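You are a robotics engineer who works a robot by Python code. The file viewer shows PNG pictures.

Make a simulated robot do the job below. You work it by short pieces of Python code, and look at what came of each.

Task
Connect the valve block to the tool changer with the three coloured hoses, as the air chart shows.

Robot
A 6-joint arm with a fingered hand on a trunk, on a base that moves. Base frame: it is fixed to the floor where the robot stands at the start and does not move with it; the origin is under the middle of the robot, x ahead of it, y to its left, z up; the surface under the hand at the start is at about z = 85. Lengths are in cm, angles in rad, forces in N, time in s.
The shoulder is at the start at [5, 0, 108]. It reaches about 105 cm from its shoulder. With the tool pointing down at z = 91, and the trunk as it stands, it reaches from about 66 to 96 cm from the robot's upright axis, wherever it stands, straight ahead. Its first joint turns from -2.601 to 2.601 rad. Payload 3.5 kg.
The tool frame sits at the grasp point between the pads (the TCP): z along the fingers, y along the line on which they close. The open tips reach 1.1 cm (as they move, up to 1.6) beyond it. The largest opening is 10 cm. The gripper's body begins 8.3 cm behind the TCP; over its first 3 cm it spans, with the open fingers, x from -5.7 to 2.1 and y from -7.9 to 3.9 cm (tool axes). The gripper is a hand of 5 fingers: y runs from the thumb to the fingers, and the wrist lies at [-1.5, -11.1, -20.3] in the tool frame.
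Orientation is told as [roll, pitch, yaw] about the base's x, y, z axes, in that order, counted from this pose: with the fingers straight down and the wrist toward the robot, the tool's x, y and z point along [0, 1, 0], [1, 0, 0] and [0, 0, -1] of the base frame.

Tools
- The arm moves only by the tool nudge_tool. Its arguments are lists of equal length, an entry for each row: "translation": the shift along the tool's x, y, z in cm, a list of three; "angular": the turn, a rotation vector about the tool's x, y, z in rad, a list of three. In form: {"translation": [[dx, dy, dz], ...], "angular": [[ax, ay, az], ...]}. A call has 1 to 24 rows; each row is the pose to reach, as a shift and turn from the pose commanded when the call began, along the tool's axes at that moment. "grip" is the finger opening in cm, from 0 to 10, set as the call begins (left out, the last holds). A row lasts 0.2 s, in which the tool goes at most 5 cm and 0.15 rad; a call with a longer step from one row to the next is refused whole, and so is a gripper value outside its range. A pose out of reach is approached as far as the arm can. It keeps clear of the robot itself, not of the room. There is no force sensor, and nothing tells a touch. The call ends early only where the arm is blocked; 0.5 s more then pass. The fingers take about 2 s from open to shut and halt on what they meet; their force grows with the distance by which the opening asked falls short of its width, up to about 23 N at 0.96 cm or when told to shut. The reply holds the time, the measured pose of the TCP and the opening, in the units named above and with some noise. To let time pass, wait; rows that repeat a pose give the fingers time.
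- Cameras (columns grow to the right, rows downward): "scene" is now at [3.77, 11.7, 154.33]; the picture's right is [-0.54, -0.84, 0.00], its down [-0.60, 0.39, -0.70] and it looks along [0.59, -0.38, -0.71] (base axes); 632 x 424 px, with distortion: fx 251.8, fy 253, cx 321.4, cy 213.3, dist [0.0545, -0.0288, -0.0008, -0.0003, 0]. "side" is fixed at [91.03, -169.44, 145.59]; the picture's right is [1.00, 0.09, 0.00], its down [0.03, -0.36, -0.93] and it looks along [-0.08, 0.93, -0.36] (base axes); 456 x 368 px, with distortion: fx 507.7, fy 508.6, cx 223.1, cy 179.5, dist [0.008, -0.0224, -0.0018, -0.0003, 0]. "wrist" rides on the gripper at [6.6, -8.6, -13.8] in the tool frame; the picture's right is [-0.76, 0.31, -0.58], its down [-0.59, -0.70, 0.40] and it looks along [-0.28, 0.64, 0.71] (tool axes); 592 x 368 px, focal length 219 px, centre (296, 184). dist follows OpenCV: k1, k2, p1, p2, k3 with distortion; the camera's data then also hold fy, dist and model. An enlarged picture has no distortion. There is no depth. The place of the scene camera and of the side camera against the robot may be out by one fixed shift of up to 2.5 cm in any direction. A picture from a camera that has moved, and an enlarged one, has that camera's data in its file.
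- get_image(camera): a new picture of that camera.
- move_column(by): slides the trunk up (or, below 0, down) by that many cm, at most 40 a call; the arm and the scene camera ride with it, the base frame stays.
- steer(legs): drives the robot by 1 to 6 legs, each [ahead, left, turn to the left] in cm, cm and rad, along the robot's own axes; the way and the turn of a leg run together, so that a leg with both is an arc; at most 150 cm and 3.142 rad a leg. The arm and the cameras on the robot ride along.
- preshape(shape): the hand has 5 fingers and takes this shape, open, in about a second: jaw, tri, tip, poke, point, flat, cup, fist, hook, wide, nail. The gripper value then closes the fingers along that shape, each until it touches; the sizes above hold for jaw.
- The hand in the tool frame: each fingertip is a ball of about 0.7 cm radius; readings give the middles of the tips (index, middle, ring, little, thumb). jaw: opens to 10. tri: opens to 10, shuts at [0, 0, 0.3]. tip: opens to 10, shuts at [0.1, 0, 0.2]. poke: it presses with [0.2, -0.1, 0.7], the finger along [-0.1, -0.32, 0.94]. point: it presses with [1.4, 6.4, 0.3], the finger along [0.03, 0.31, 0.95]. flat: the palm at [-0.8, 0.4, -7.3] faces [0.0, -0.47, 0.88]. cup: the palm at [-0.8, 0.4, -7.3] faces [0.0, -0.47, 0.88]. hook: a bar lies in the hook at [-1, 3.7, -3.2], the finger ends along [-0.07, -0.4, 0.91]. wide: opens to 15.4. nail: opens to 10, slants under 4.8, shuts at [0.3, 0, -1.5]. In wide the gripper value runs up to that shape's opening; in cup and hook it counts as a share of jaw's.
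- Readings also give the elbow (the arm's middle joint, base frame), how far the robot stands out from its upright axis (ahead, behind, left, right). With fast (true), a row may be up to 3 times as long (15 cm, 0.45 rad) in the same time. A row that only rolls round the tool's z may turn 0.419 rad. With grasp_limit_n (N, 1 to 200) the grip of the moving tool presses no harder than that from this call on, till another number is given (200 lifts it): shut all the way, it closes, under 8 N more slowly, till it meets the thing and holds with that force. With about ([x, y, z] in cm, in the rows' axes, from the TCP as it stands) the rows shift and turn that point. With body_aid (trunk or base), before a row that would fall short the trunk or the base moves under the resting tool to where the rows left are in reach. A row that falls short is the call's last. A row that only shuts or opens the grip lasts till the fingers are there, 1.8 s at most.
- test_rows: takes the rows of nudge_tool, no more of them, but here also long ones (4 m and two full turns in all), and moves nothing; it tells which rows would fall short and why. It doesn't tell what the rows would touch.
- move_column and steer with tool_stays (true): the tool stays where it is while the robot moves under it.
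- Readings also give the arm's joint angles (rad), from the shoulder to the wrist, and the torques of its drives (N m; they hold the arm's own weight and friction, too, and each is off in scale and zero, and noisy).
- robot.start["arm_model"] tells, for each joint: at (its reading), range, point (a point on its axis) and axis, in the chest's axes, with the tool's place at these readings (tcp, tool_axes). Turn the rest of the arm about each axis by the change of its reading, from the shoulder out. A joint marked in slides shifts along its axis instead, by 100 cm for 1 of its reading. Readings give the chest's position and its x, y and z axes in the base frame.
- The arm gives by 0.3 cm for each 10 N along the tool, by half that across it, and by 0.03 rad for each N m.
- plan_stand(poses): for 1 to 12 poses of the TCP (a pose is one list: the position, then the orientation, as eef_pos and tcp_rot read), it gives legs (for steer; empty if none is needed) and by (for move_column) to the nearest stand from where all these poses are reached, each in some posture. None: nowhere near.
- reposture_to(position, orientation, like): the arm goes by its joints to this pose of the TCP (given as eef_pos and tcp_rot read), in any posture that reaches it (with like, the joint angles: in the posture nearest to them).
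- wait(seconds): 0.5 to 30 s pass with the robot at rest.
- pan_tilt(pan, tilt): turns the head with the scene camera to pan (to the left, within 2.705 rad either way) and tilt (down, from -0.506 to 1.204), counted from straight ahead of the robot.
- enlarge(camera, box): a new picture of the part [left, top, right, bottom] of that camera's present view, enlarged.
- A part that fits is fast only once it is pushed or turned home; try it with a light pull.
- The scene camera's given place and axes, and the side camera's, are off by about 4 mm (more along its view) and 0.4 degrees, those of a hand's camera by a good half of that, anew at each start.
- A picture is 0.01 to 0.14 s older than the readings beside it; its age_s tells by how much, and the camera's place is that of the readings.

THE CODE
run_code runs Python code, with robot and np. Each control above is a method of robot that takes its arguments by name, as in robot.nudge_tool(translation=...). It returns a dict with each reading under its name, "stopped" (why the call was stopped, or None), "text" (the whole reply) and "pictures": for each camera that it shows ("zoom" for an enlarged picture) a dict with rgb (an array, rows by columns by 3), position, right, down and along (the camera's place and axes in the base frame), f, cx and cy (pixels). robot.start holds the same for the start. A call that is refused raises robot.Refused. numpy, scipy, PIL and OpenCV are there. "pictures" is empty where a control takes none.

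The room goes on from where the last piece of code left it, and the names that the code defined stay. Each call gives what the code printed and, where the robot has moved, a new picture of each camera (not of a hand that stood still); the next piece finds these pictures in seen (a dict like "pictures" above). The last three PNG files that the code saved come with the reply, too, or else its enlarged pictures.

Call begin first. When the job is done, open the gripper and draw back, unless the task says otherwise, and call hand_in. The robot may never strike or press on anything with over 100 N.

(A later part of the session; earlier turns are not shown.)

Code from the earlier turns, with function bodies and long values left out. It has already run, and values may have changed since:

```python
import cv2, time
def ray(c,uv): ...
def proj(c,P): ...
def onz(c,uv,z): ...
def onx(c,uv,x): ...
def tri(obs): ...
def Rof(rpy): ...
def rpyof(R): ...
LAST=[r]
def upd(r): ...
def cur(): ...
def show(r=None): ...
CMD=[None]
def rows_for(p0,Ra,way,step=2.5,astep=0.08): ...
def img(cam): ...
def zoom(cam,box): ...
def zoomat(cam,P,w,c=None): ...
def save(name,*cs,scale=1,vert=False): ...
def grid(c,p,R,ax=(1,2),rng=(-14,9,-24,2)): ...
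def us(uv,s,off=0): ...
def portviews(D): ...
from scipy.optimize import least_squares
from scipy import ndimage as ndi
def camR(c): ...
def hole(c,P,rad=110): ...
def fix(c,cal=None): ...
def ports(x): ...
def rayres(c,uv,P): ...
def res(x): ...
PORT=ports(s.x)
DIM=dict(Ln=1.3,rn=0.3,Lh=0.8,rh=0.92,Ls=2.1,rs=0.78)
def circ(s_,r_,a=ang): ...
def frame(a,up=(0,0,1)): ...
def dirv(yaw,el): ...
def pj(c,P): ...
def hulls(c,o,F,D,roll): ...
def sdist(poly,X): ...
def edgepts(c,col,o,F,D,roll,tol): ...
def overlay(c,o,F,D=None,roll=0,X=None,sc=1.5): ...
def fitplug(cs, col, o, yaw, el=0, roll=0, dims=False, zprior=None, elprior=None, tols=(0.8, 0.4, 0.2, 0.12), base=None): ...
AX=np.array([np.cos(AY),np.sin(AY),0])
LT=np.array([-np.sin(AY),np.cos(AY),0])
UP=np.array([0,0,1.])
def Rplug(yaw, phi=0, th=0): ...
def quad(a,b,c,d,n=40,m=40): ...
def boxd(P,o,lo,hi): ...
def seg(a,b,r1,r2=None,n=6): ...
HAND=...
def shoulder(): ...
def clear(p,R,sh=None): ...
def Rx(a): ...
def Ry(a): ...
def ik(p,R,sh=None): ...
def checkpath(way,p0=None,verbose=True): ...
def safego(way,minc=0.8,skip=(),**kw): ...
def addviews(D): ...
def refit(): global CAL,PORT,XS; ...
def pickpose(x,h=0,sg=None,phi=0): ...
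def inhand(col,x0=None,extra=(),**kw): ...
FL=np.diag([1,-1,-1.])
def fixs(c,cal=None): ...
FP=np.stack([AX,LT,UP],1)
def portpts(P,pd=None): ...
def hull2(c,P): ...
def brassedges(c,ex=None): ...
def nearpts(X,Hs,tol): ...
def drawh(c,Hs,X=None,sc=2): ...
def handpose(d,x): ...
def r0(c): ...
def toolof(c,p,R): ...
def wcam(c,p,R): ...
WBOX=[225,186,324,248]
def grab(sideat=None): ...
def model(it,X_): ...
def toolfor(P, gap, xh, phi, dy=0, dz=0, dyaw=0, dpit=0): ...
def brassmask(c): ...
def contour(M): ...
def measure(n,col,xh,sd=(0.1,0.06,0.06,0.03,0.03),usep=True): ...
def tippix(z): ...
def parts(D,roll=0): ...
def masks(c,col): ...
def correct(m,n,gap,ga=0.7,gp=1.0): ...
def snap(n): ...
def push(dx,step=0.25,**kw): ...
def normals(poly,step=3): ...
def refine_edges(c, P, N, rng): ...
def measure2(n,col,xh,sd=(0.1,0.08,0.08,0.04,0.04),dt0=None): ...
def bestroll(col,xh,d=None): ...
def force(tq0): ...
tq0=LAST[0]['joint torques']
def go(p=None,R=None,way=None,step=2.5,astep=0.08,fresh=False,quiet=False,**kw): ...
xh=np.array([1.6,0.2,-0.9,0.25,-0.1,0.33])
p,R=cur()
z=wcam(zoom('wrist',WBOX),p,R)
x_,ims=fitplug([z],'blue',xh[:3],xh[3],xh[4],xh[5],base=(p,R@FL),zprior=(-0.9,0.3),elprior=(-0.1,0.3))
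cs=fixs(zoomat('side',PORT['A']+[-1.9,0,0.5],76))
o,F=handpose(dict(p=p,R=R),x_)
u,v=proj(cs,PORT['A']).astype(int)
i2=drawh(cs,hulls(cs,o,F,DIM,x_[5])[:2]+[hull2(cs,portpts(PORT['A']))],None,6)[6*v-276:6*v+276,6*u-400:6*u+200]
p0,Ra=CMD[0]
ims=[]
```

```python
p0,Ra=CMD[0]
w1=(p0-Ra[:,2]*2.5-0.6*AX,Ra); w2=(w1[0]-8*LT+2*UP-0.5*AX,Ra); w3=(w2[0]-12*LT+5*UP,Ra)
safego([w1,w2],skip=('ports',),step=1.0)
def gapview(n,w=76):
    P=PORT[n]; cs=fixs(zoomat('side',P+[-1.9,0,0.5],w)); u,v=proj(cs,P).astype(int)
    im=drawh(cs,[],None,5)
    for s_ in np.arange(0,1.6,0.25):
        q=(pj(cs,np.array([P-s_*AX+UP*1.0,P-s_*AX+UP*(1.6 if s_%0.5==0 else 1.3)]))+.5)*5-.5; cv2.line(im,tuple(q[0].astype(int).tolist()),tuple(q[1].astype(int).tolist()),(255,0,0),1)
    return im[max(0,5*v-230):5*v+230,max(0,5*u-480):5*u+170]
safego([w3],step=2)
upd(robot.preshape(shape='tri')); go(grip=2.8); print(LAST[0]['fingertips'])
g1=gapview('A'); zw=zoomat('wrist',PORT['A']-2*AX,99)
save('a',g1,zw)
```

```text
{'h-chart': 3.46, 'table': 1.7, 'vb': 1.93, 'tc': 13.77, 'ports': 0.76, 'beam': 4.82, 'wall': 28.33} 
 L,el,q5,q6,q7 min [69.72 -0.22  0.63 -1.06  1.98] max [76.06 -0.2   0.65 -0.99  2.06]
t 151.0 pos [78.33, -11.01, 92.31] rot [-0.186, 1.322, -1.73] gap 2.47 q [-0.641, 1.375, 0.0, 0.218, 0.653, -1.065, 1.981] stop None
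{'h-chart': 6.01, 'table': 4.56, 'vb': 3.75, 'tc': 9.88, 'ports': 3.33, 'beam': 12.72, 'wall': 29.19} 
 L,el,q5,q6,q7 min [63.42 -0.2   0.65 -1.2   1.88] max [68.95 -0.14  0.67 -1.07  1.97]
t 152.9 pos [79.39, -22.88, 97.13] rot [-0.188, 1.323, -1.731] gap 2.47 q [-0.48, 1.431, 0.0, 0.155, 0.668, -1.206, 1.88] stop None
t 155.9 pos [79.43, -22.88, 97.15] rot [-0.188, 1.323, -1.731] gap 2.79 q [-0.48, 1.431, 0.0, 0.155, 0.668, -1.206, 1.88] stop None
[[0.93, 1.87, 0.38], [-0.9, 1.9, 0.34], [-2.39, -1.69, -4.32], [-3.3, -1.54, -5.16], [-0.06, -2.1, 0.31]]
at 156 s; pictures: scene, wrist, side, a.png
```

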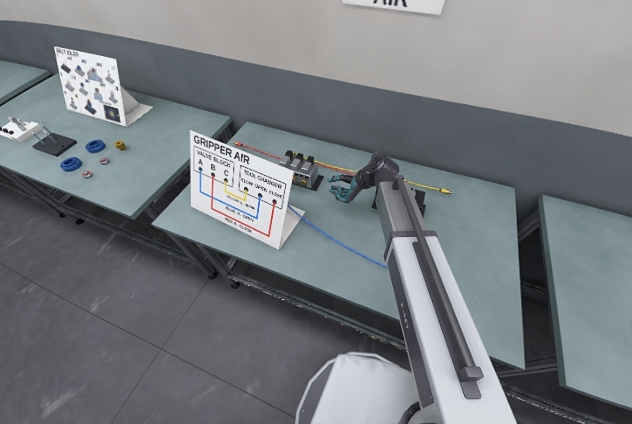

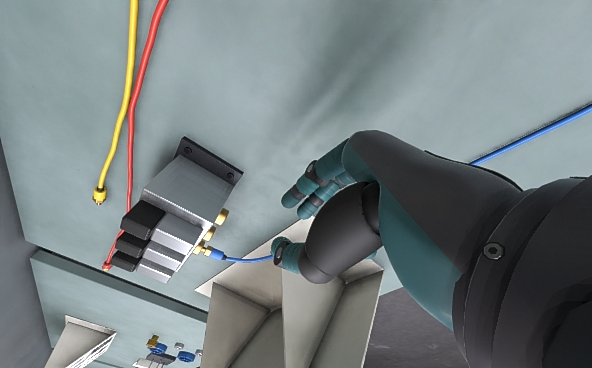

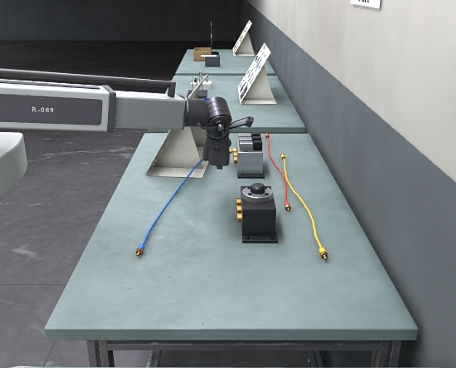

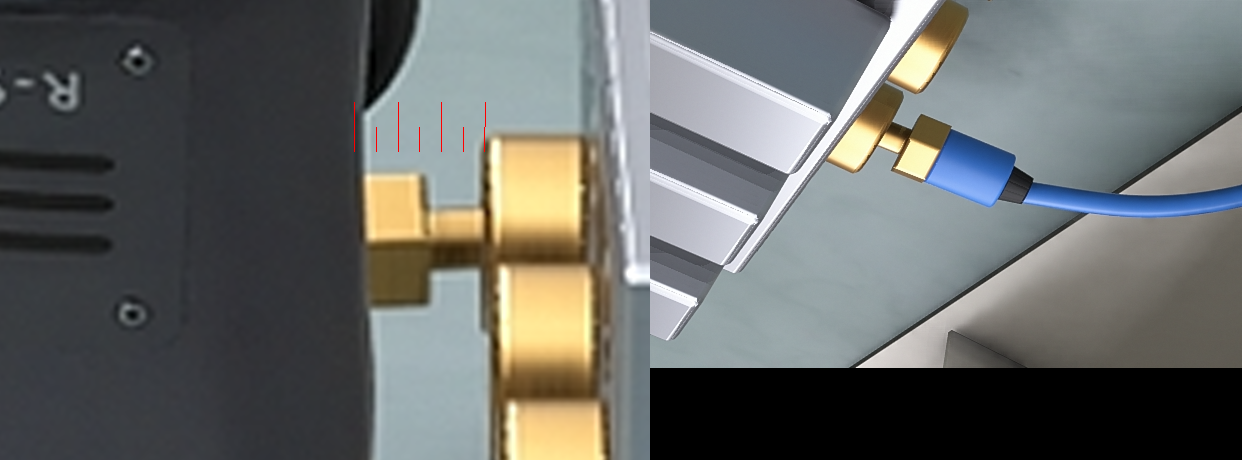

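```python
HAND_TIP=HAND.copy()
def handtri(g=1.5):
    e=(g-1.5)/2
    return np.array(seg([.9,1.45+e,.35],[1.1,4.0+.7*e,-2.9],.7,.88)+seg([1.1,4.0+.7*e,-2.9],[1.25,2.6,-7.3],.88,1.1)+seg([-.87,1.45+e,.35],[-.85,4.1+.7*e,-2.8],.7,.88)+seg([-.85,4.1+.7*e,-2.8],[-.8,2.9,-7.3],.88)
 +seg([0,-1.5-e,.3],[0.1,-2.9-e,-1.7],.8,.95)+seg([.1,-2.9-e,-1.7],[.3,-4,-5],.95,1.2)+seg([.3,-4,-5],[.3,-3.5,-9],1.2,2)
 +seg([-2.7,2.4,-3.2],[-2.7,2.6,-7.5],.9)+seg([-4.4,1.4,-4.2],[-4.7,1.6,-8],.9,1.1)+seg([-4.4,1.4,-4.2],[-3.3,-1.6,-4.9],.9,.7)
 +seg([0.6,1.5,-8],[0,-4,-11.5],1.7,2.2)+seg([-4,0.8,-8.5],[-3.3,-4,-11.5],1.7,2.2)+seg([-1.5,-6.3,-13.8],[-1.5,-11.1,-20.3],3.8,4)+[np.r_[-1.5,-11.1,-20.3,5.6],np.r_[7,-9.3,-14.6,2.4]])
HAND=handtri(2.6)
for ph in [62,66,70,74]:
  for el in [0,-0.06]:
    xh=np.array([1.85,0,-0.25,0,el,0.33])
    print(ph,el,'grasp',clear(*toolfor(PORT['A'],-0.85,xh,np.radians(ph))))
    print(ph,el,'full ',clear(*toolfor(PORT['A'],-1.5,xh,np.radians(ph))))
```

```text
62 0 grasp {'h-chart': 4.23, 'table': 1.28, 'vb': 1.35, 'tc': 26.74, 'ports': 0.38, 'beam': 1.0, 'wall': 28.08, 'L': 79.42, 'q6': 1.14}
62 0 full  {'h-chart': 4.68, 'table': 1.28, 'vb': 0.7, 'tc': 26.63, 'ports': -0.19, 'beam': 1.37, 'wall': 27.43, 'L': 79.9, 'q6': 1.14}
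62 -0.06 grasp {'h-chart': 3.2, 'table': 1.2, 'vb': 1.8, 'tc': 27.13, 'ports': 0.7, 'beam': 0.14, 'wall': 28.98, 'L': 78.66, 'q6': 1.09}
62 -0.06 full  {'h-chart': 3.82, 'table': 1.2, 'vb': 1.15, 'tc': 27.0, 'ports': 0.07, 'beam': 0.52, 'wall': 28.33, 'L': 79.14, 'q6': 1.09}
66 0 grasp {'h-chart': 4.02, 'table': 0.95, 'vb': 1.35, 'tc': 25.19, 'ports': 0.23, 'beam': 1.89, 'wall': 28.08, 'L': 78.73, 'q6': 1.09}
66 0 full  {'h-chart': 4.49, 'table': 0.95, 'vb': 0.7, 'tc': 25.07, 'ports': -0.35, 'beam': 2.27, 'wall': 27.43, 'L': 79.22, 'q6': 1.09}
66 -0.06 grasp {'h-chart': 3.6, 'table': 0.89, 'vb': 1.79, 'tc': 25.6, 'ports': 0.67, 'beam': 1.03, 'wall': 28.98, 'L': 77.96, 'q6': 1.04}
66 -0.06 full  {'h-chart': 4.21, 'table': 0.89, 'vb': 1.15, 'tc': 25.46, 'ports': 0.06, 'beam': 1.41, 'wall': 28.33, 'L': 78.45, 'q6': 1.05}
70 0 grasp {'h-chart': 3.81, 'table': 0.64, 'vb': 1.35, 'tc': 23.67, 'ports': 0.18, 'beam': 2.76, 'wall': 28.08, 'L': 78.12, 'q6': 1.05}
70 0 full  {'h-chart': 4.24, 'table': 0.64, 'vb': 0.7, 'tc': 23.55, 'ports': -0.44, 'beam': 3.13, 'wall': 27.43, 'L': 78.62, 'q6': 1.05}
70 -0.06 grasp {'h-chart': 3.5, 'table': 0.58, 'vb': 1.73, 'tc': 24.11, 'ports': 0.64, 'beam': 1.89, 'wall': 28.98, 'L': 77.35, 'q6': 1.0}
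70 -0.06 full  {'h-chart': 4.0, 'table': 0.58, 'vb': 1.09, 'tc': 23.97, 'ports': 0.0, 'beam': 2.27, 'wall': 28.33, 'L': 77.84, 'q6': 1.0}
74 0 grasp {'h-chart': 3.61, 'table': 0.34, 'vb': 1.35, 'tc': 22.21, 'ports': 0.2, 'beam': 3.59, 'wall': 28.08, 'L': 77.61, 'q6': 1.01}
74 0 full  {'h-chart': 3.95, 'table': 0.34, 'vb': 0.7, 'tc': 22.08, 'ports': -0.43, 'beam': 3.96, 'wall': 27.43, 'L': 78.11, 'q6': 1.01}
74 -0.06 grasp {'h-chart': 3.35, 'table': 0.29, 'vb': 1.71, 'tc': 22.63, 'ports': 0.65, 'beam': 2.72, 'wall': 28.98, 'L': 76.84, 'q6': 0.96}
74 -0.06 full  {'h-chart': 3.73, 'table': 0.29, 'vb': 1.06, 'tc': 22.49, 'ports': 0.02, 'beam': 3.1, 'wall': 28.33, 'L': 77.33, 'q6': 0.96}
at 156 s; pictures: none, as the robot has not moved
```

```python
BIAS=FP@np.array([0.05,0.05,-0.38])
xg=np.array([1.85,0,-0.25,0,-0.05,0.33])
pg,Rg=toolfor(PORT['A'],-0.85,xg,np.radians(69)); pg=pg+BIAS
w1=(pg-Rg[:,2]*2.5-0.4*AX+0.2*UP,Rg); w2=(w1[0]-8*LT+2*UP-0.5*AX,Rg)
safego([w2,w1],skip=('ports','table'),step=1.5,grip=2.7)
safego([(pg,Rg)],skip=('ports','table'),step=0.7)
def seatfit(n,col,roll=0.3):
    # plug is on the port's axis: find its depth and where the tool stands to it
    P=PORT[n]; d=grab(P-AX); best=None
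    z=d['w']
    def mod(x):
        c=wcam(z,d['p']+FP@np.r_[x[0],x[1],x[2]],d['R']); F=frame(AX+x[5]*LT+x[6]*UP); return c,P-AX*x[3],F
    x=np.r_[-0.22,-0.17,0.03,seatfit.gap,roll,0,0]; x0=x.copy()
    for tol in [0.4,0.2,0.1]:
        c,o,F=mod(x); X,k=edgepts(c,col,o,F,DIM,x[4],tol); X=X[sdist(hull2(c,portpts(P)),X)>0.1*k][::2]
        def rs(x):
            c,o,F=mod(x); return np.r_[(np.min([sdist(h,X) for h in hulls(c,o,F,DIM,x[4])],0)+.5)/k/0.03,np.tile((x-x0)/np.array([.08,.08,.08,.2,9,.02,.02]),3)]
        x=min([least_squares(rs,x+np.r_[0,0,0,0,r0,0,0],loss='soft_l1',max_nfev=15) for r0 in ([0,.35,.7] if tol==0.4 else [0])],key=lambda s:s.cost).x
    c,o,F=mod(x); pt=d['p']+FP@x[:3]
    print('seat fit',x.round(2),'hex front in tool',d['R'].T@(o-pt),'axis in tool',(d['R'].T@F[:,0]).round(3).tolist(),'grip pt',d['R'].T@(o-1.85*F[:,0]-pt))
    return overlay(c,o,F,DIM,x[4],X)
seatfit.gap=0.65
print(LAST[0]['fingertips'],LAST[0]['joint torques'])
save('a',seatfit('A','blue'),snap('A'),vert=True)
```

```text
{'h-chart': 3.59, 'table': 1.38, 'vb': 2.2, 'tc': 10.95, 'ports': 1.01, 'beam': 3.16, 'wall': 29.26} 
 L,el,q5,q6,q7 min [64.11 -0.18  0.46 -1.19  1.9 ] max [75.7  -0.15  0.65 -1.03  2.13]
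t 159.4 pos [77.86, -2.32, 90.63] rot [0.052, 1.204, -1.483] gap 2.87 q [-0.764, 1.391, 0.0, 0.276, 0.466, -1.033, 2.129] stop None
{'h-chart': 3.44, 'table': 0.29, 'vb': 1.63, 'tc': 23.5, 'ports': 0.52, 'beam': 1.82, 'wall': 28.78} 
 L,el,q5,q6,q7 min [76.73 -0.19  0.46 -1.02  2.13] max [77.76 -0.19  0.46 -1.01  2.14]
t 160.6 pos [78.19, 0.16, 89.39] rot [0.052, 1.204, -1.485] gap 2.87 q [-0.784, 1.381, 0.0, 0.297, 0.463, -1.016, 2.145] stop None
[[0.87, 2.03, 0.52], [-0.91, 2.0, 0.32], [-2.39, -1.74, -4.08], [-3.21, -1.47, -4.92], [-0.06, -2.1, 0.31]] [2.59, 23.36, -0.2, -5.62, 0.12, 0.54, -0.12]
seat fit [-0.21 -0.14  0.14  0.75  0.86  0.07  0.03] hex front in tool [1.87 0.04 0.18] axis in tool [0.993, -0.055, 0.105] grip pt [ 0.03  0.15 -0.01]
at 161 s; pictures: scene, wrist, side, a.png
```

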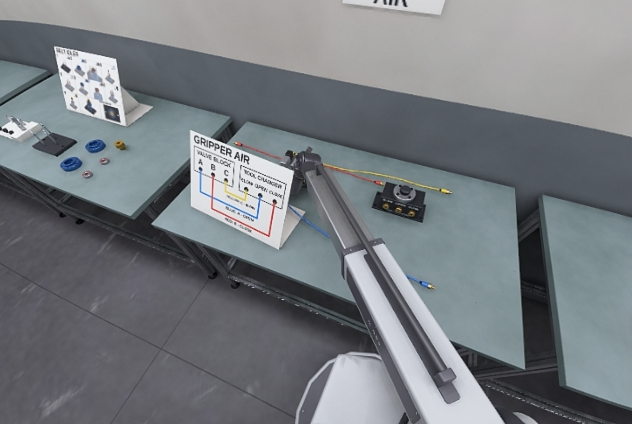

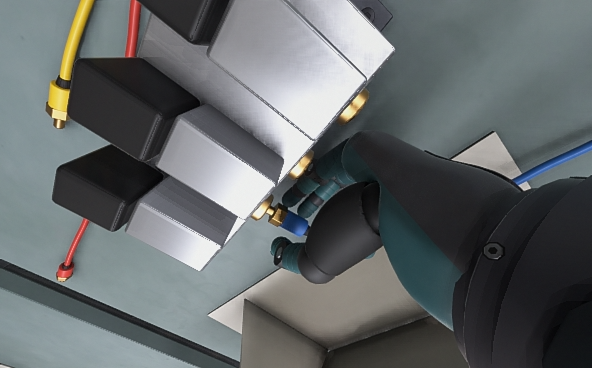

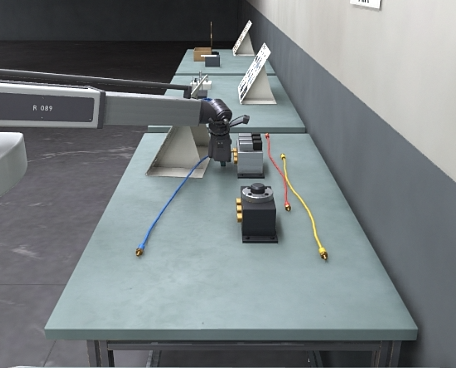

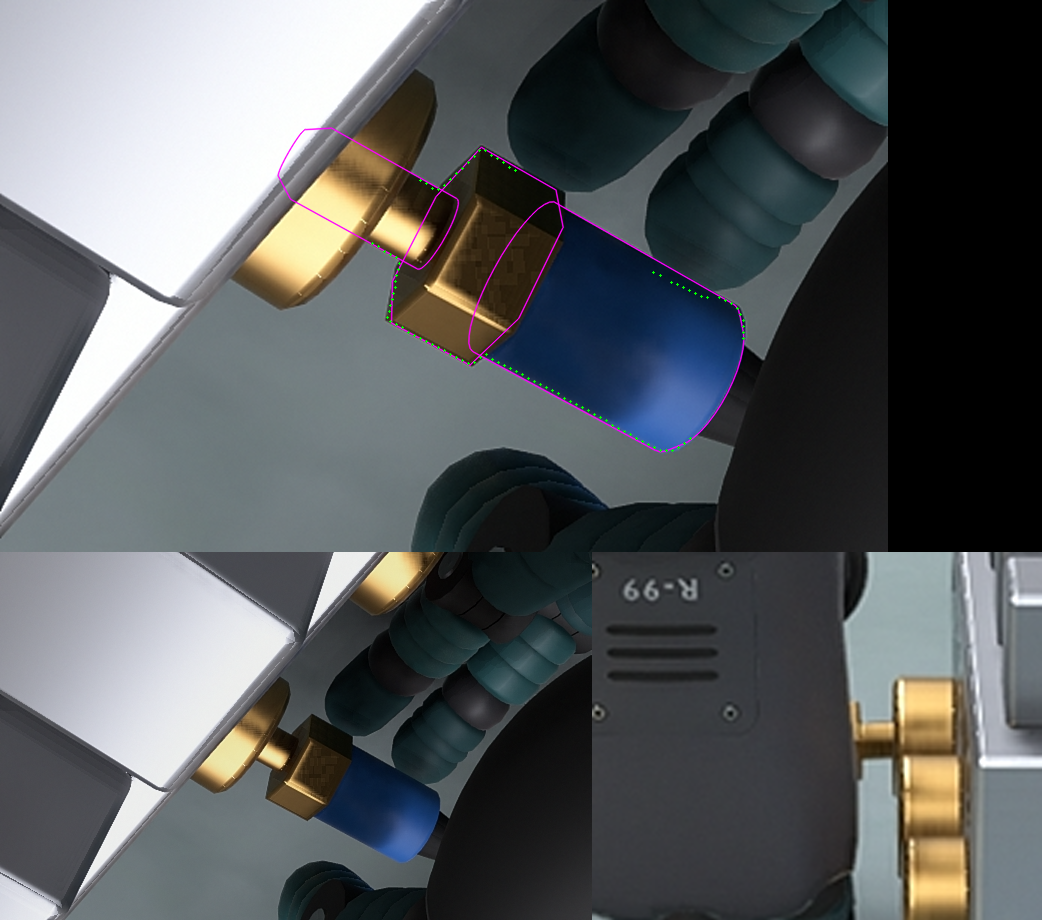

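```python
p0,Ra=CMD[0]; go(p0-0.1*Ra[:,2]+0.05*Ra[:,1],Ra,quiet=True)
tq0=np.mean([upd(robot.wait(seconds=0.5))['joint torques'] for i in range(2)],0)
go(grip=0,grasp_limit_n=8); print('F',force(tq0),LAST[0]['fingertips'])
go(grip=0,grasp_limit_n=200); upd(robot.wait(seconds=0.5)); print('F',force(tq0),LAST[0]['fingertips'])
ims=[snap('A')]
def fpush(dx,kl=0.02):
    f=force(tq0); p0,Ra=CMD[0]
    d=dx*AX-np.clip(kl*f[1],-.08,.08)*LT-np.clip(kl*f[2],-.08,.08)*UP
    r=go(p0+d,Ra,step=0.3,quiet=True); f=force(tq0); t=r['fingertips']
    print('F',f.round(1),'tcp',((cur()[0])@FP).round(2),'tips',t[0],t[1],t[4],'gap',r['finger_gap']); return f
for i in range(4):
    f=fpush(0.25); ims.append(snap('A'))
    if f[0]>20: break
save('a',*ims,vert=True)
```

```text
t 163.3 pos [78.21, -0.11, 89.41] rot [0.052, 1.206, -1.485] gap 1.49 q [-0.784, 1.382, 0.0, 0.297, 0.463, -1.016, 2.143] stop None
F [-0.64 -0.85 -0.27] [[0.83, 1.25, 0.32], [-0.94, 1.29, 0.31], [-2.41, -1.76, -4.29], [-3.31, -1.64, -5.11], [-0.06, -1.38, 0.23]]
t 164.0 pos [78.23, -0.11, 89.46] rot [0.057, 1.208, -1.481] gap 1.12 q [-0.784, 1.382, 0.0, 0.297, 0.463, -1.014, 2.143] stop None
F [ 0.61 -2.78  0.52] [[0.79, 1.07, 0.22], [-0.94, 1.03, 0.22], [-2.27, -2.01, -5.41], [-3.24, -1.61, -6.28], [0.0, -1.0, 0.23]]
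F [ 5.4 -3.3  2.3] tcp [77.85 -6.83 89.18] tips [0.85, 1.01, 0.36] [-1.41, 0.69, 0.28] [-0.09, -0.96, 0.22] gap 0.67
F [10.3 -3.1  1.7] tcp [77.89 -6.82 89.13] tips [0.85, 1.01, 0.36] [-1.41, 0.69, 0.28] [-0.19, -1.0, 0.24] gap 0.6
F [12.5 -3.   1.8] tcp [78.19 -6.71 89.27] tips [0.79, 0.9, 0.3] [-1.34, 0.72, 0.21] [-0.19, -1.0, 0.24] gap 0.8
F [14.6 -4.2  3. ] tcp [78.24 -6.52 89.16] tips [0.79, 0.9, 0.3] [-1.05, 0.71, 0.33] [-0.51, -0.96, 0.15] gap 0.8
at 167 s; pictures: scene, wrist, side, a.png
```

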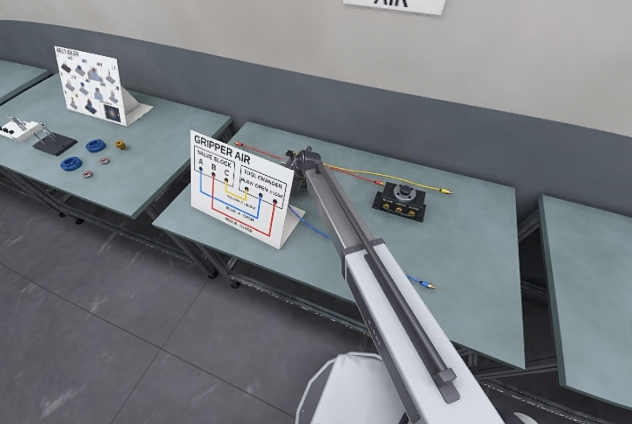

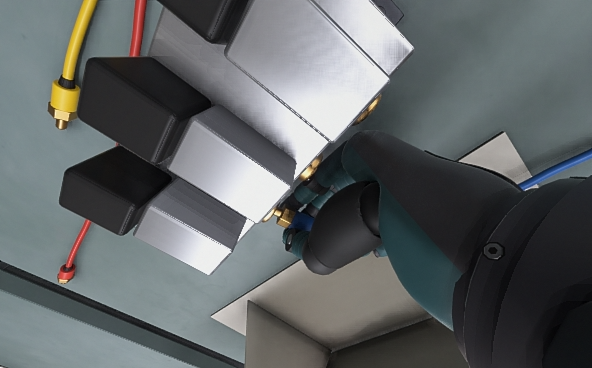

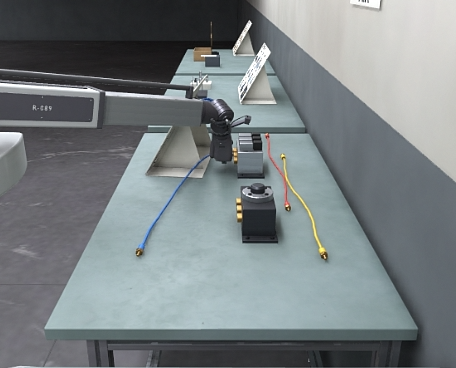

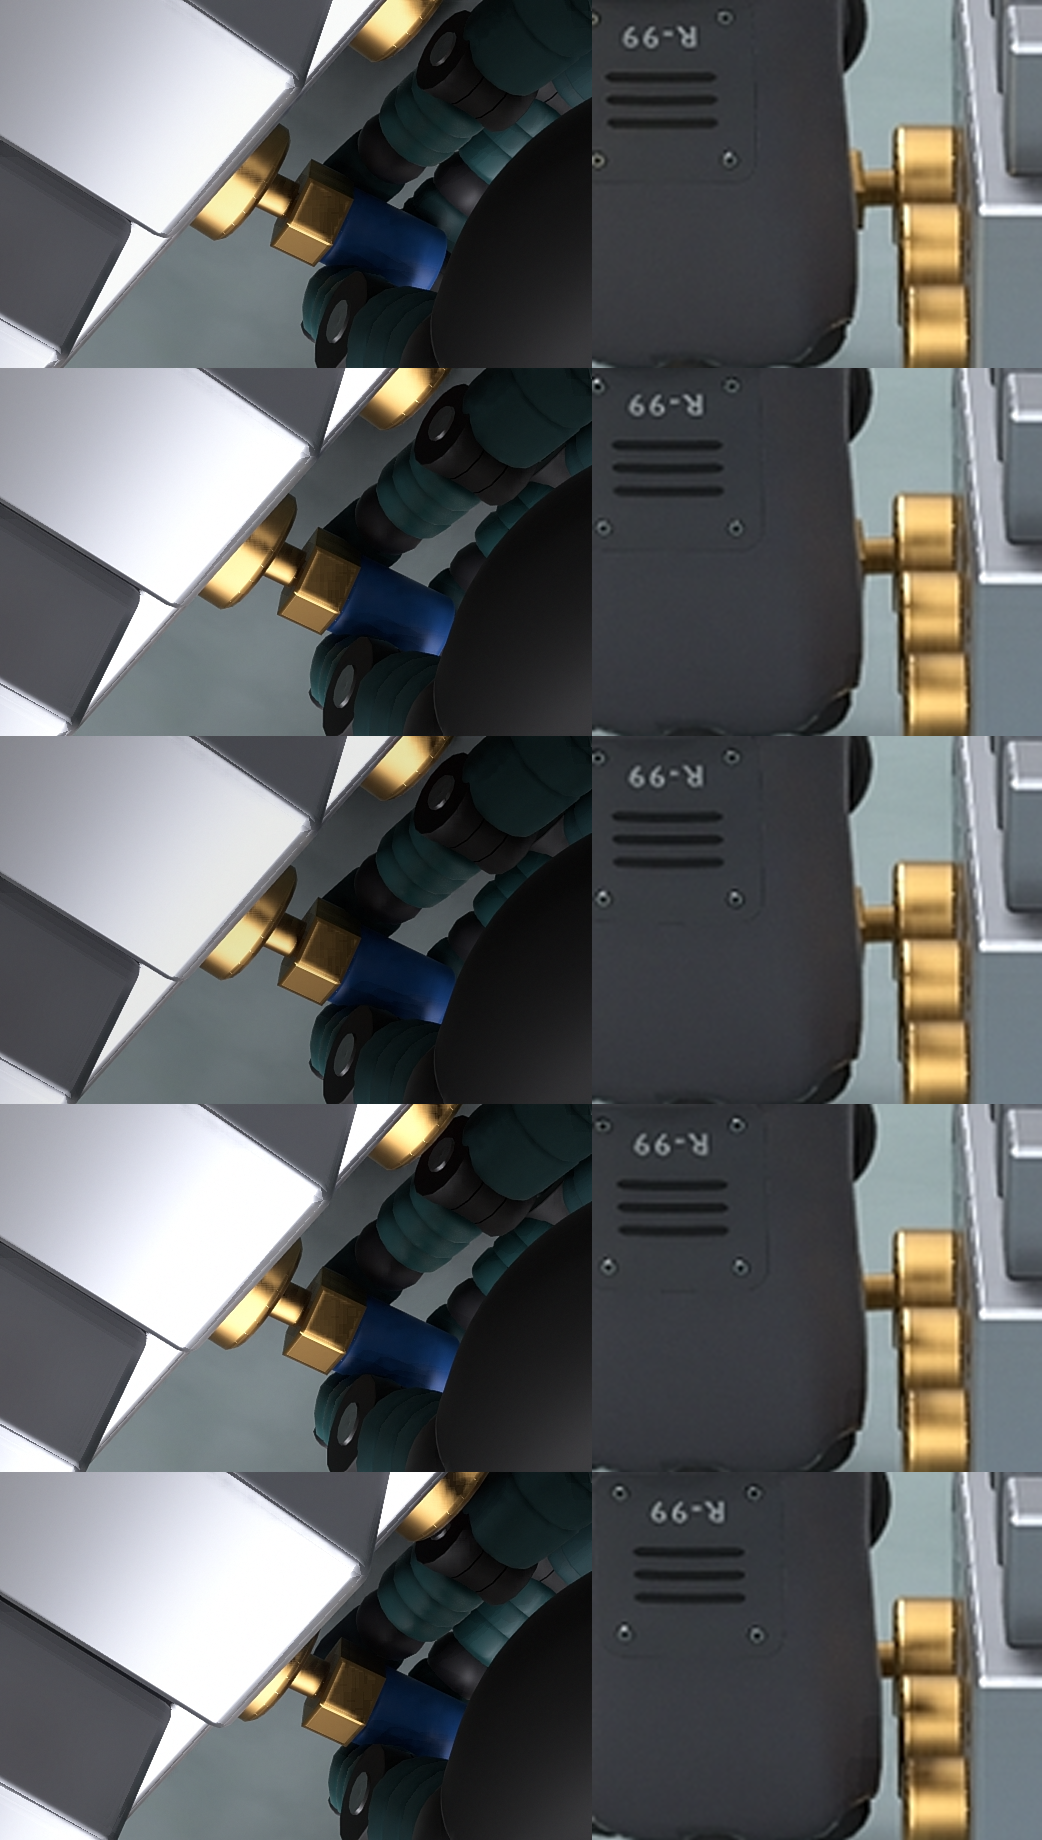

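```python
push(-0.7); go(grip=2.6); print('F',force(tq0)); a1=snap('A')
p0,Ra=CMD[0]
w1=(p0-Ra[:,2]*2.5-0.6*AX+0.2*UP,Ra); w2=(w1[0]-8*LT+2*UP-0.5*AX,Ra); w3=(w2[0]-12*LT+5*UP,Ra)
safego([w1,w2,w3],skip=('ports','table'),step=1.2)
upd(robot.preshape(shape='tip')); go(grip=2.4); HAND=HAND_TIP.copy()
g1=gapview('A')
xg=np.array([2.2,0,-0.25,0,-0.06,0.33])
pg,Rg=toolfor(PORT['A'],-0.85,xg,np.radians(76)); pg=pg+BIAS
w1=(pg-Rg[:,2]*2.5-0.3*AX+0.2*UP,Rg); w2=(w1[0]-8*LT+2*UP-0.5*AX,Rg)
safego([w2,w1,(pg,Rg)],skip=('ports','table'),step=1.2)
print(LAST[0]['fingertips'],LAST[0]['joint torques'])
save('a',seatfit('A','blue',0.86),g1); save('b',a1,snap('A'),vert=True)
```

```text
lag(ax,left,up) [0.11 0.31 0.03] tcp [78.46  0.37 89.06] tq [7.05, 21.6, -0.3, -10.33, -0.76, -0.1, 0.0] idx [0.58, 0.97, 0.24] th [-0.13, -0.89, 0.08] gap 0.7
t 169.3 pos [78.52, 0.18, 89.27] rot [0.049, 1.204, -1.483] gap 2.78 q [-0.782, 1.381, 0.0, 0.3, 0.463, -1.014, 2.142] stop None
F [-0.11  0.2  -0.01]
{'h-chart': 3.63, 'table': 0.7, 'vb': 1.74, 'tc': 10.99, 'ports': 0.55, 'beam': 2.5, 'wall': 28.85} 
 L,el,q5,q6,q7 min [63.63 -0.19  0.46 -1.21  1.93] max [76.81 -0.11  0.51 -1.02  2.13]
t 173.9 pos [79.28, -22.17, 97.33] rot [0.053, 1.206, -1.483] gap 2.71 q [-0.524, 1.464, 0.0, 0.159, 0.517, -1.21, 1.934] stop None
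t 177.1 pos [79.28, -22.19, 97.44] rot [0.051, 1.206, -1.485] gap 2.33 q [-0.524, 1.466, 0.0, 0.159, 0.517, -1.211, 1.936] stop None
{'h-chart': 2.84, 'table': 1.09, 'vb': 2.15, 'tc': 11.89, 'ports': 1.0, 'beam': 2.97, 'wall': 29.28} 
 L,el,q5,q6,q7 min [64.28 -0.22  0.53 -1.18  1.94] max [76.52 -0.12  0.63 -0.93  2.05]
t 181.8 pos [77.85, -0.05, 89.31] rot [0.053, 1.33, -1.485] gap 2.27 q [-0.768, 1.351, 0.0, 0.284, 0.609, -0.935, 2.044] stop None
[[0.01, 1.92, 0.37], [-0.87, -1.14, -3.14], [-2.35, -1.58, -4.06], [-3.29, -1.53, -4.8], [0.06, -1.98, 0.31]] [2.93, 22.97, -0.19, -5.96, 0.19, 0.52, -0.09]
seat fit [-0.2  -0.16  0.36  0.8   0.78  0.06  0.04] hex front in tool [2.11 0.14 0.3 ] axis in tool [0.993, -0.058, 0.103] grip pt [0.28 0.24 0.11]
at 182 s; pictures: scene, wrist, side, a.png, b.png
```

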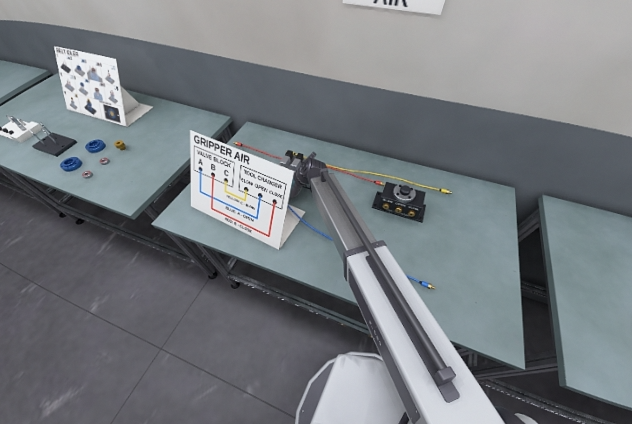

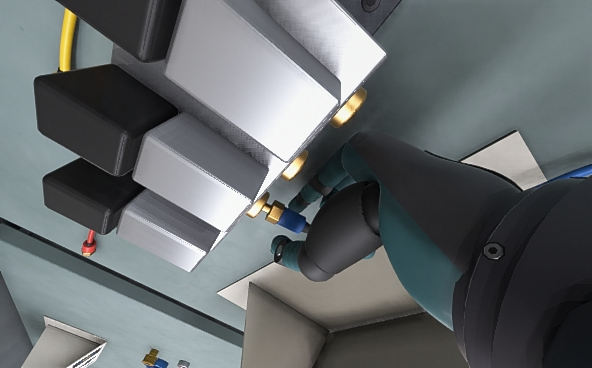

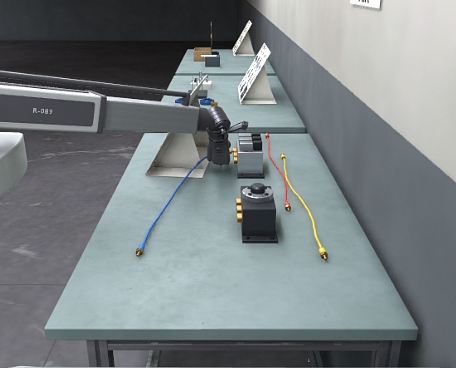

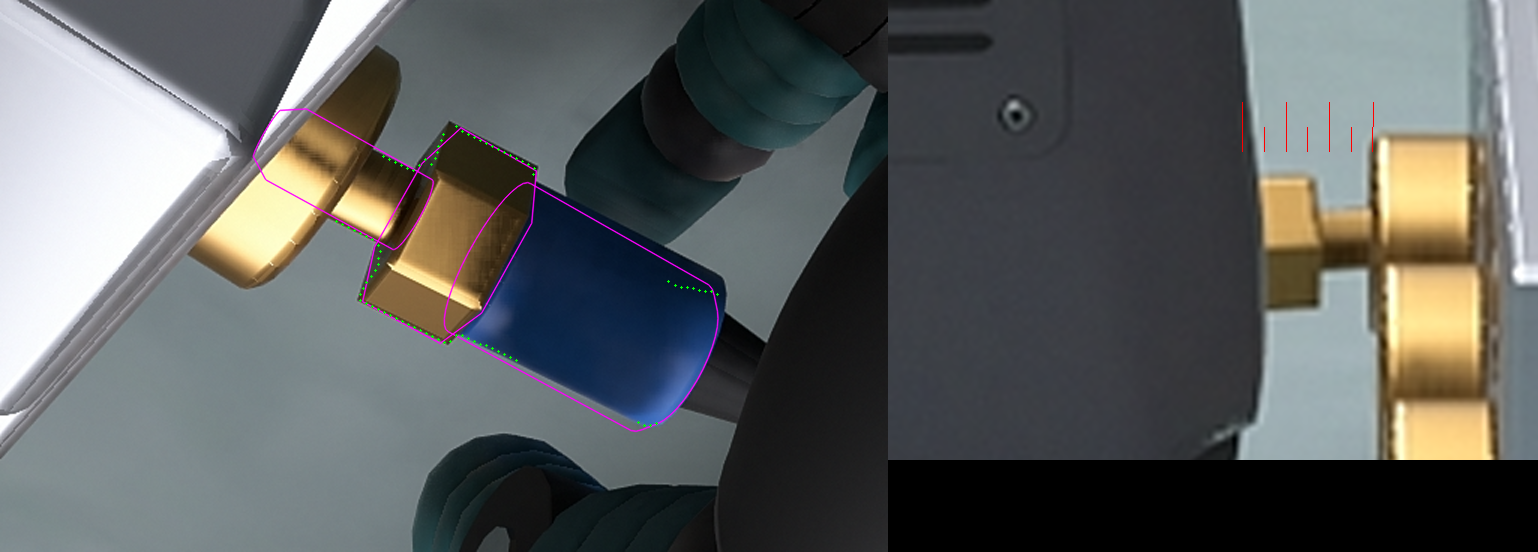

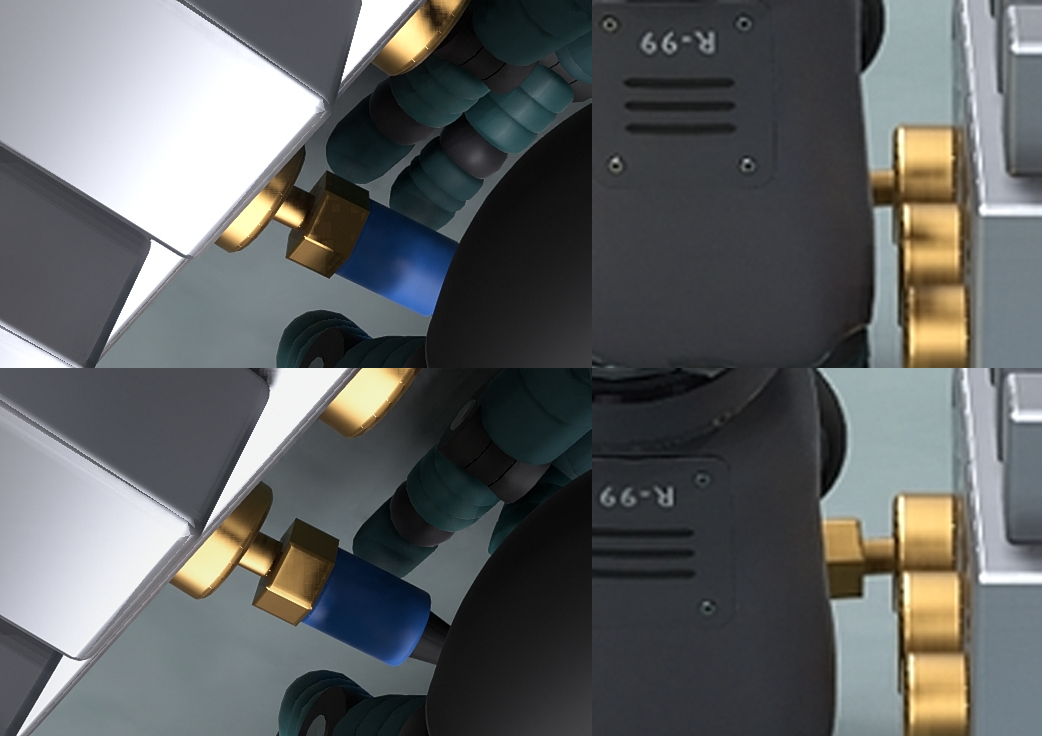

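```python
def gapmeas(n,off=-0.56):
    P=PORT[n]; cs=fixs(zoomat('side',P+[-1.9,0,0.5],76)); im=np.array(cs['rgb'],float)
    S=np.arange(-0.3,1.8,0.02); dn=-np.array(cs['down']); q=pj(cs,P+dn*off-np.outer(S,AX))
    V=np.stack([ndi.map_coordinates(im[...,k],[q[:,1],q[:,0]],order=1) for k in range(3)],1)
    br=(V[:,0]-V[:,2])>0; i=np.nonzero(~br)[0]
    if len(i)==0: return 0.0
    j=i[0]
    while j<len(S) and not br[j]: j+=1
    return round(float(S[min(j,len(S)-1)]),2)
print(gapmeas('A'),gapmeas('A',0.56))
p0,Ra=CMD[0]; go(p0+0.08*Ra[:,1]-0.05*Ra[:,2],Ra,quiet=True)
tq0=np.mean([upd(robot.wait(seconds=0.5))['joint torques'] for i in range(2)],0)
go(grip=0,grasp_limit_n=8,quiet=True); print('F',force(tq0),LAST[0]['fingertips'])
go(grip=0,grasp_limit_n=18,quiet=True); upd(robot.wait(seconds=0.5)); print('F',force(tq0),LAST[0]['fingertips'])
ims=[snap('A')]
for i in range(4):
    f=fpush(0.2,0.03); print(gapmeas('A'))
    if f[0]>8: break
ims.append(snap('A'))
def wiggle(rad,n=8,adv=0.0):
    p0,Ra=CMD[0]
    way=[(p0+rad*(np.cos(a)*LT+np.sin(a)*UP)+adv*AX*(i+1)/(n+1),Ra) for i,a in enumerate(np.linspace(0,2*np.pi,n+1))]+[(p0+adv*AX,Ra)]
    r=go(way=way,step=1,quiet=True); f=force(tq0); t=r['fingertips']
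    print('wig',rad,'F',f.round(1),'tcp',((cur()[0])@FP).round(2),'tips',t[0],t[4],'gap',r['finger_gap']); return f
for rad in [0.15,0.25]:
    wiggle(rad); print(gapmeas('A')); ims.append(snap('A'))
save('a',*ims,vert=True)
```

```text
0.6 0.62
F [-0.05 -0.47 -0.33] [[0.01, 1.64, 0.21], [-0.87, -1.14, -3.14], [-2.35, -1.58, -4.06], [-3.29, -1.53, -4.8], [0.0, -1.6, 0.34]]
F [ 0.01 -2.86 -1.92] [[0.02, 1.05, 0.26], [-0.8, -1.55, -4.11], [-2.31, -1.9, -4.86], [-3.09, -1.75, -5.77], [0.02, -1.11, 0.35]]
F [ 3.5 -1.4  0.3] tcp [77.55 -6.81 89.46] tips [0.02, 1.05, 0.26] [-0.82, -1.65, -4.76] [-0.14, -0.99, 0.21] gap 0.73
0.6
F [8.2 0.4 0.8] tcp [77.45 -6.71 89.48] tips [0.02, 1.05, 0.26] [-0.81, -1.51, -4.98] [-0.06, -0.89, 0.19] gap 0.73
0.6
wig 0.15 F [ 9.  -3.2  0.8] tcp [77.63 -6.81 89.47] tips [0.02, 1.05, 0.26] [-0.06, -0.89, 0.19] gap 0.67
0.58
wig 0.25 F [ 8.  -4.8 -0.3] tcp [77.62 -6.57 89.38] tips [0.13, 1.09, 0.2] [0.0, -0.99, 0.34] gap 0.62
0.6
at 191 s; pictures: scene, wrist, side, a.png
```

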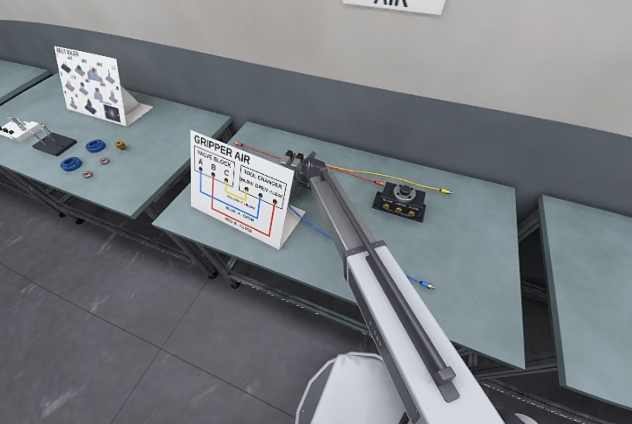

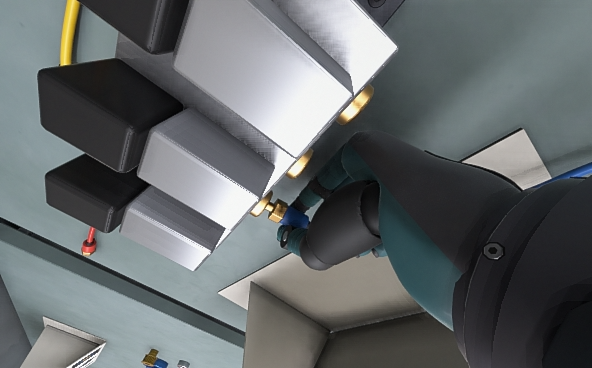

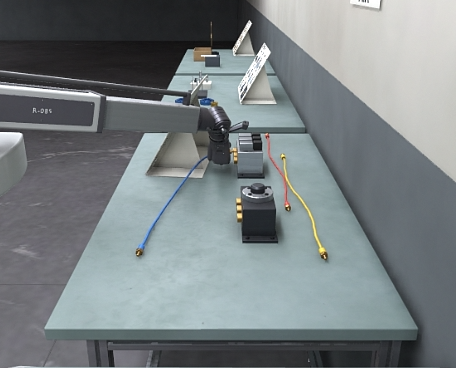

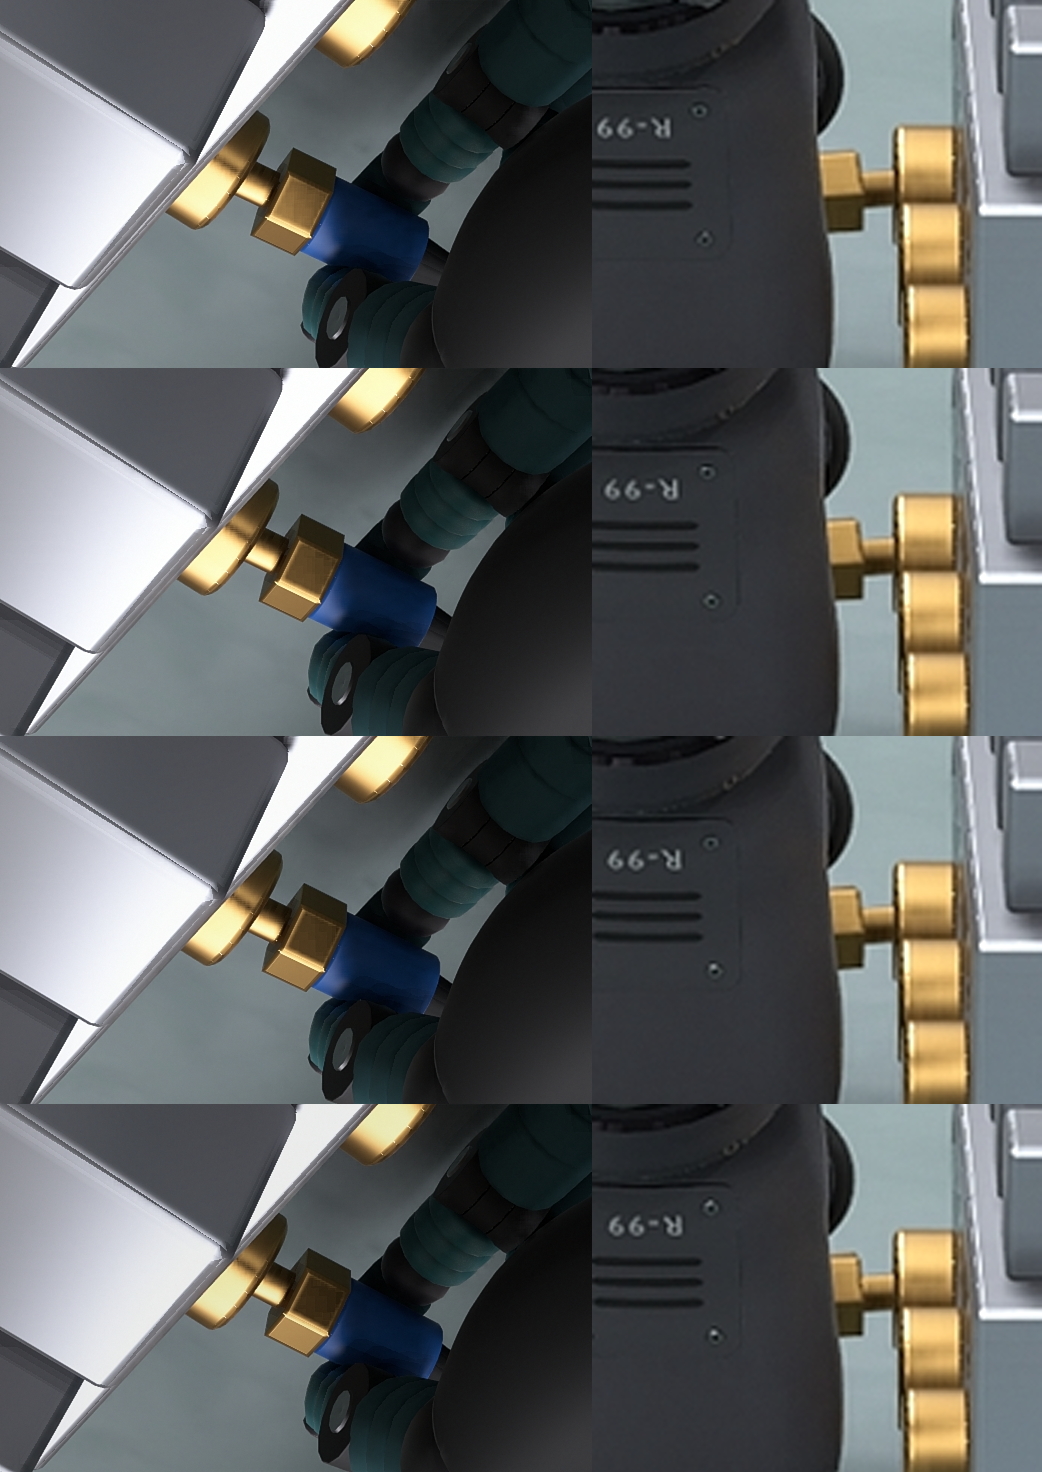

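```python
go(grip=0,grasp_limit_n=200,quiet=True); ims=[]
for i in range(2): fpush(0.0,0.03)
for i in range(7):
    f=fpush(0.18,0.03); print(gapmeas('A'))
    if i%2==0: ims.append(snap('A'))
    if f[0]>24 or LAST[0]['fingertips'][4][0]<-0.45: break
ims.append(snap('A'))
save('a',*ims,vert=True)
```

```text
F [ 8.6 -4.2  1.3] tcp [77.65 -6.53 89.39] tips [0.04, 1.03, 0.24] [-0.81, -1.51, -4.98] [-0.02, -0.81, 0.19] gap 0.78
F [ 9.1 -3.9  0.6] tcp [77.64 -6.53 89.39] tips [0.04, 1.03, 0.24] [-0.81, -1.51, -4.98] [-0.02, -0.81, 0.19] gap 0.79
F [12.3 -1.7  0.3] tcp [77.64 -6.54 89.33] tips [0.04, 1.03, 0.24] [-0.81, -1.51, -4.98] [-0.06, -0.75, 0.23] gap 0.78
0.6
F [14.1 -1.4 -1.8] tcp [77.68 -6.51 89.32] tips [0.04, 1.03, 0.24] [-0.81, -1.51, -4.98] [-0.06, -0.75, 0.23] gap 0.79
0.6
F [17.1 -2.4 -0.6] tcp [77.95 -6.56 89.31] tips [0.07, 1.13, 0.26] [-0.81, -1.51, -4.98] [-0.17, -0.67, 0.17] gap 0.5
0.58
F [17.4 -2.1  1.3] tcp [77.93 -6.43 89.3 ] tips [0.06, 0.99, 0.18] [-0.81, -1.51, -4.98] [-0.15, -0.73, 0.1] gap 0.79
0.6
F [15.6 -4.6  1.5] tcp [78.32 -6.21 89.22] tips [0.21, 0.9, 0.19] [-0.81, -1.51, -4.98] [-0.41, -0.6, 0.06] gap 0.65
0.9
F [16.1 -2.6  0.8] tcp [78.5  -6.13 89.34] tips [0.21, 0.9, 0.19] [-0.81, -1.51, -4.98] [-0.43, -0.61, 0.13] gap 0.65
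0.44
F [17.7 -1.9  1.4] tcp [78.69 -6.1  89.27] tips [0.21, 0.9, 0.19] [-0.81, -1.51, -4.98] [-0.43, -0.61, 0.13] gap 0.63
0.44
at 197 s; pictures: scene, wrist, side, a.png
```

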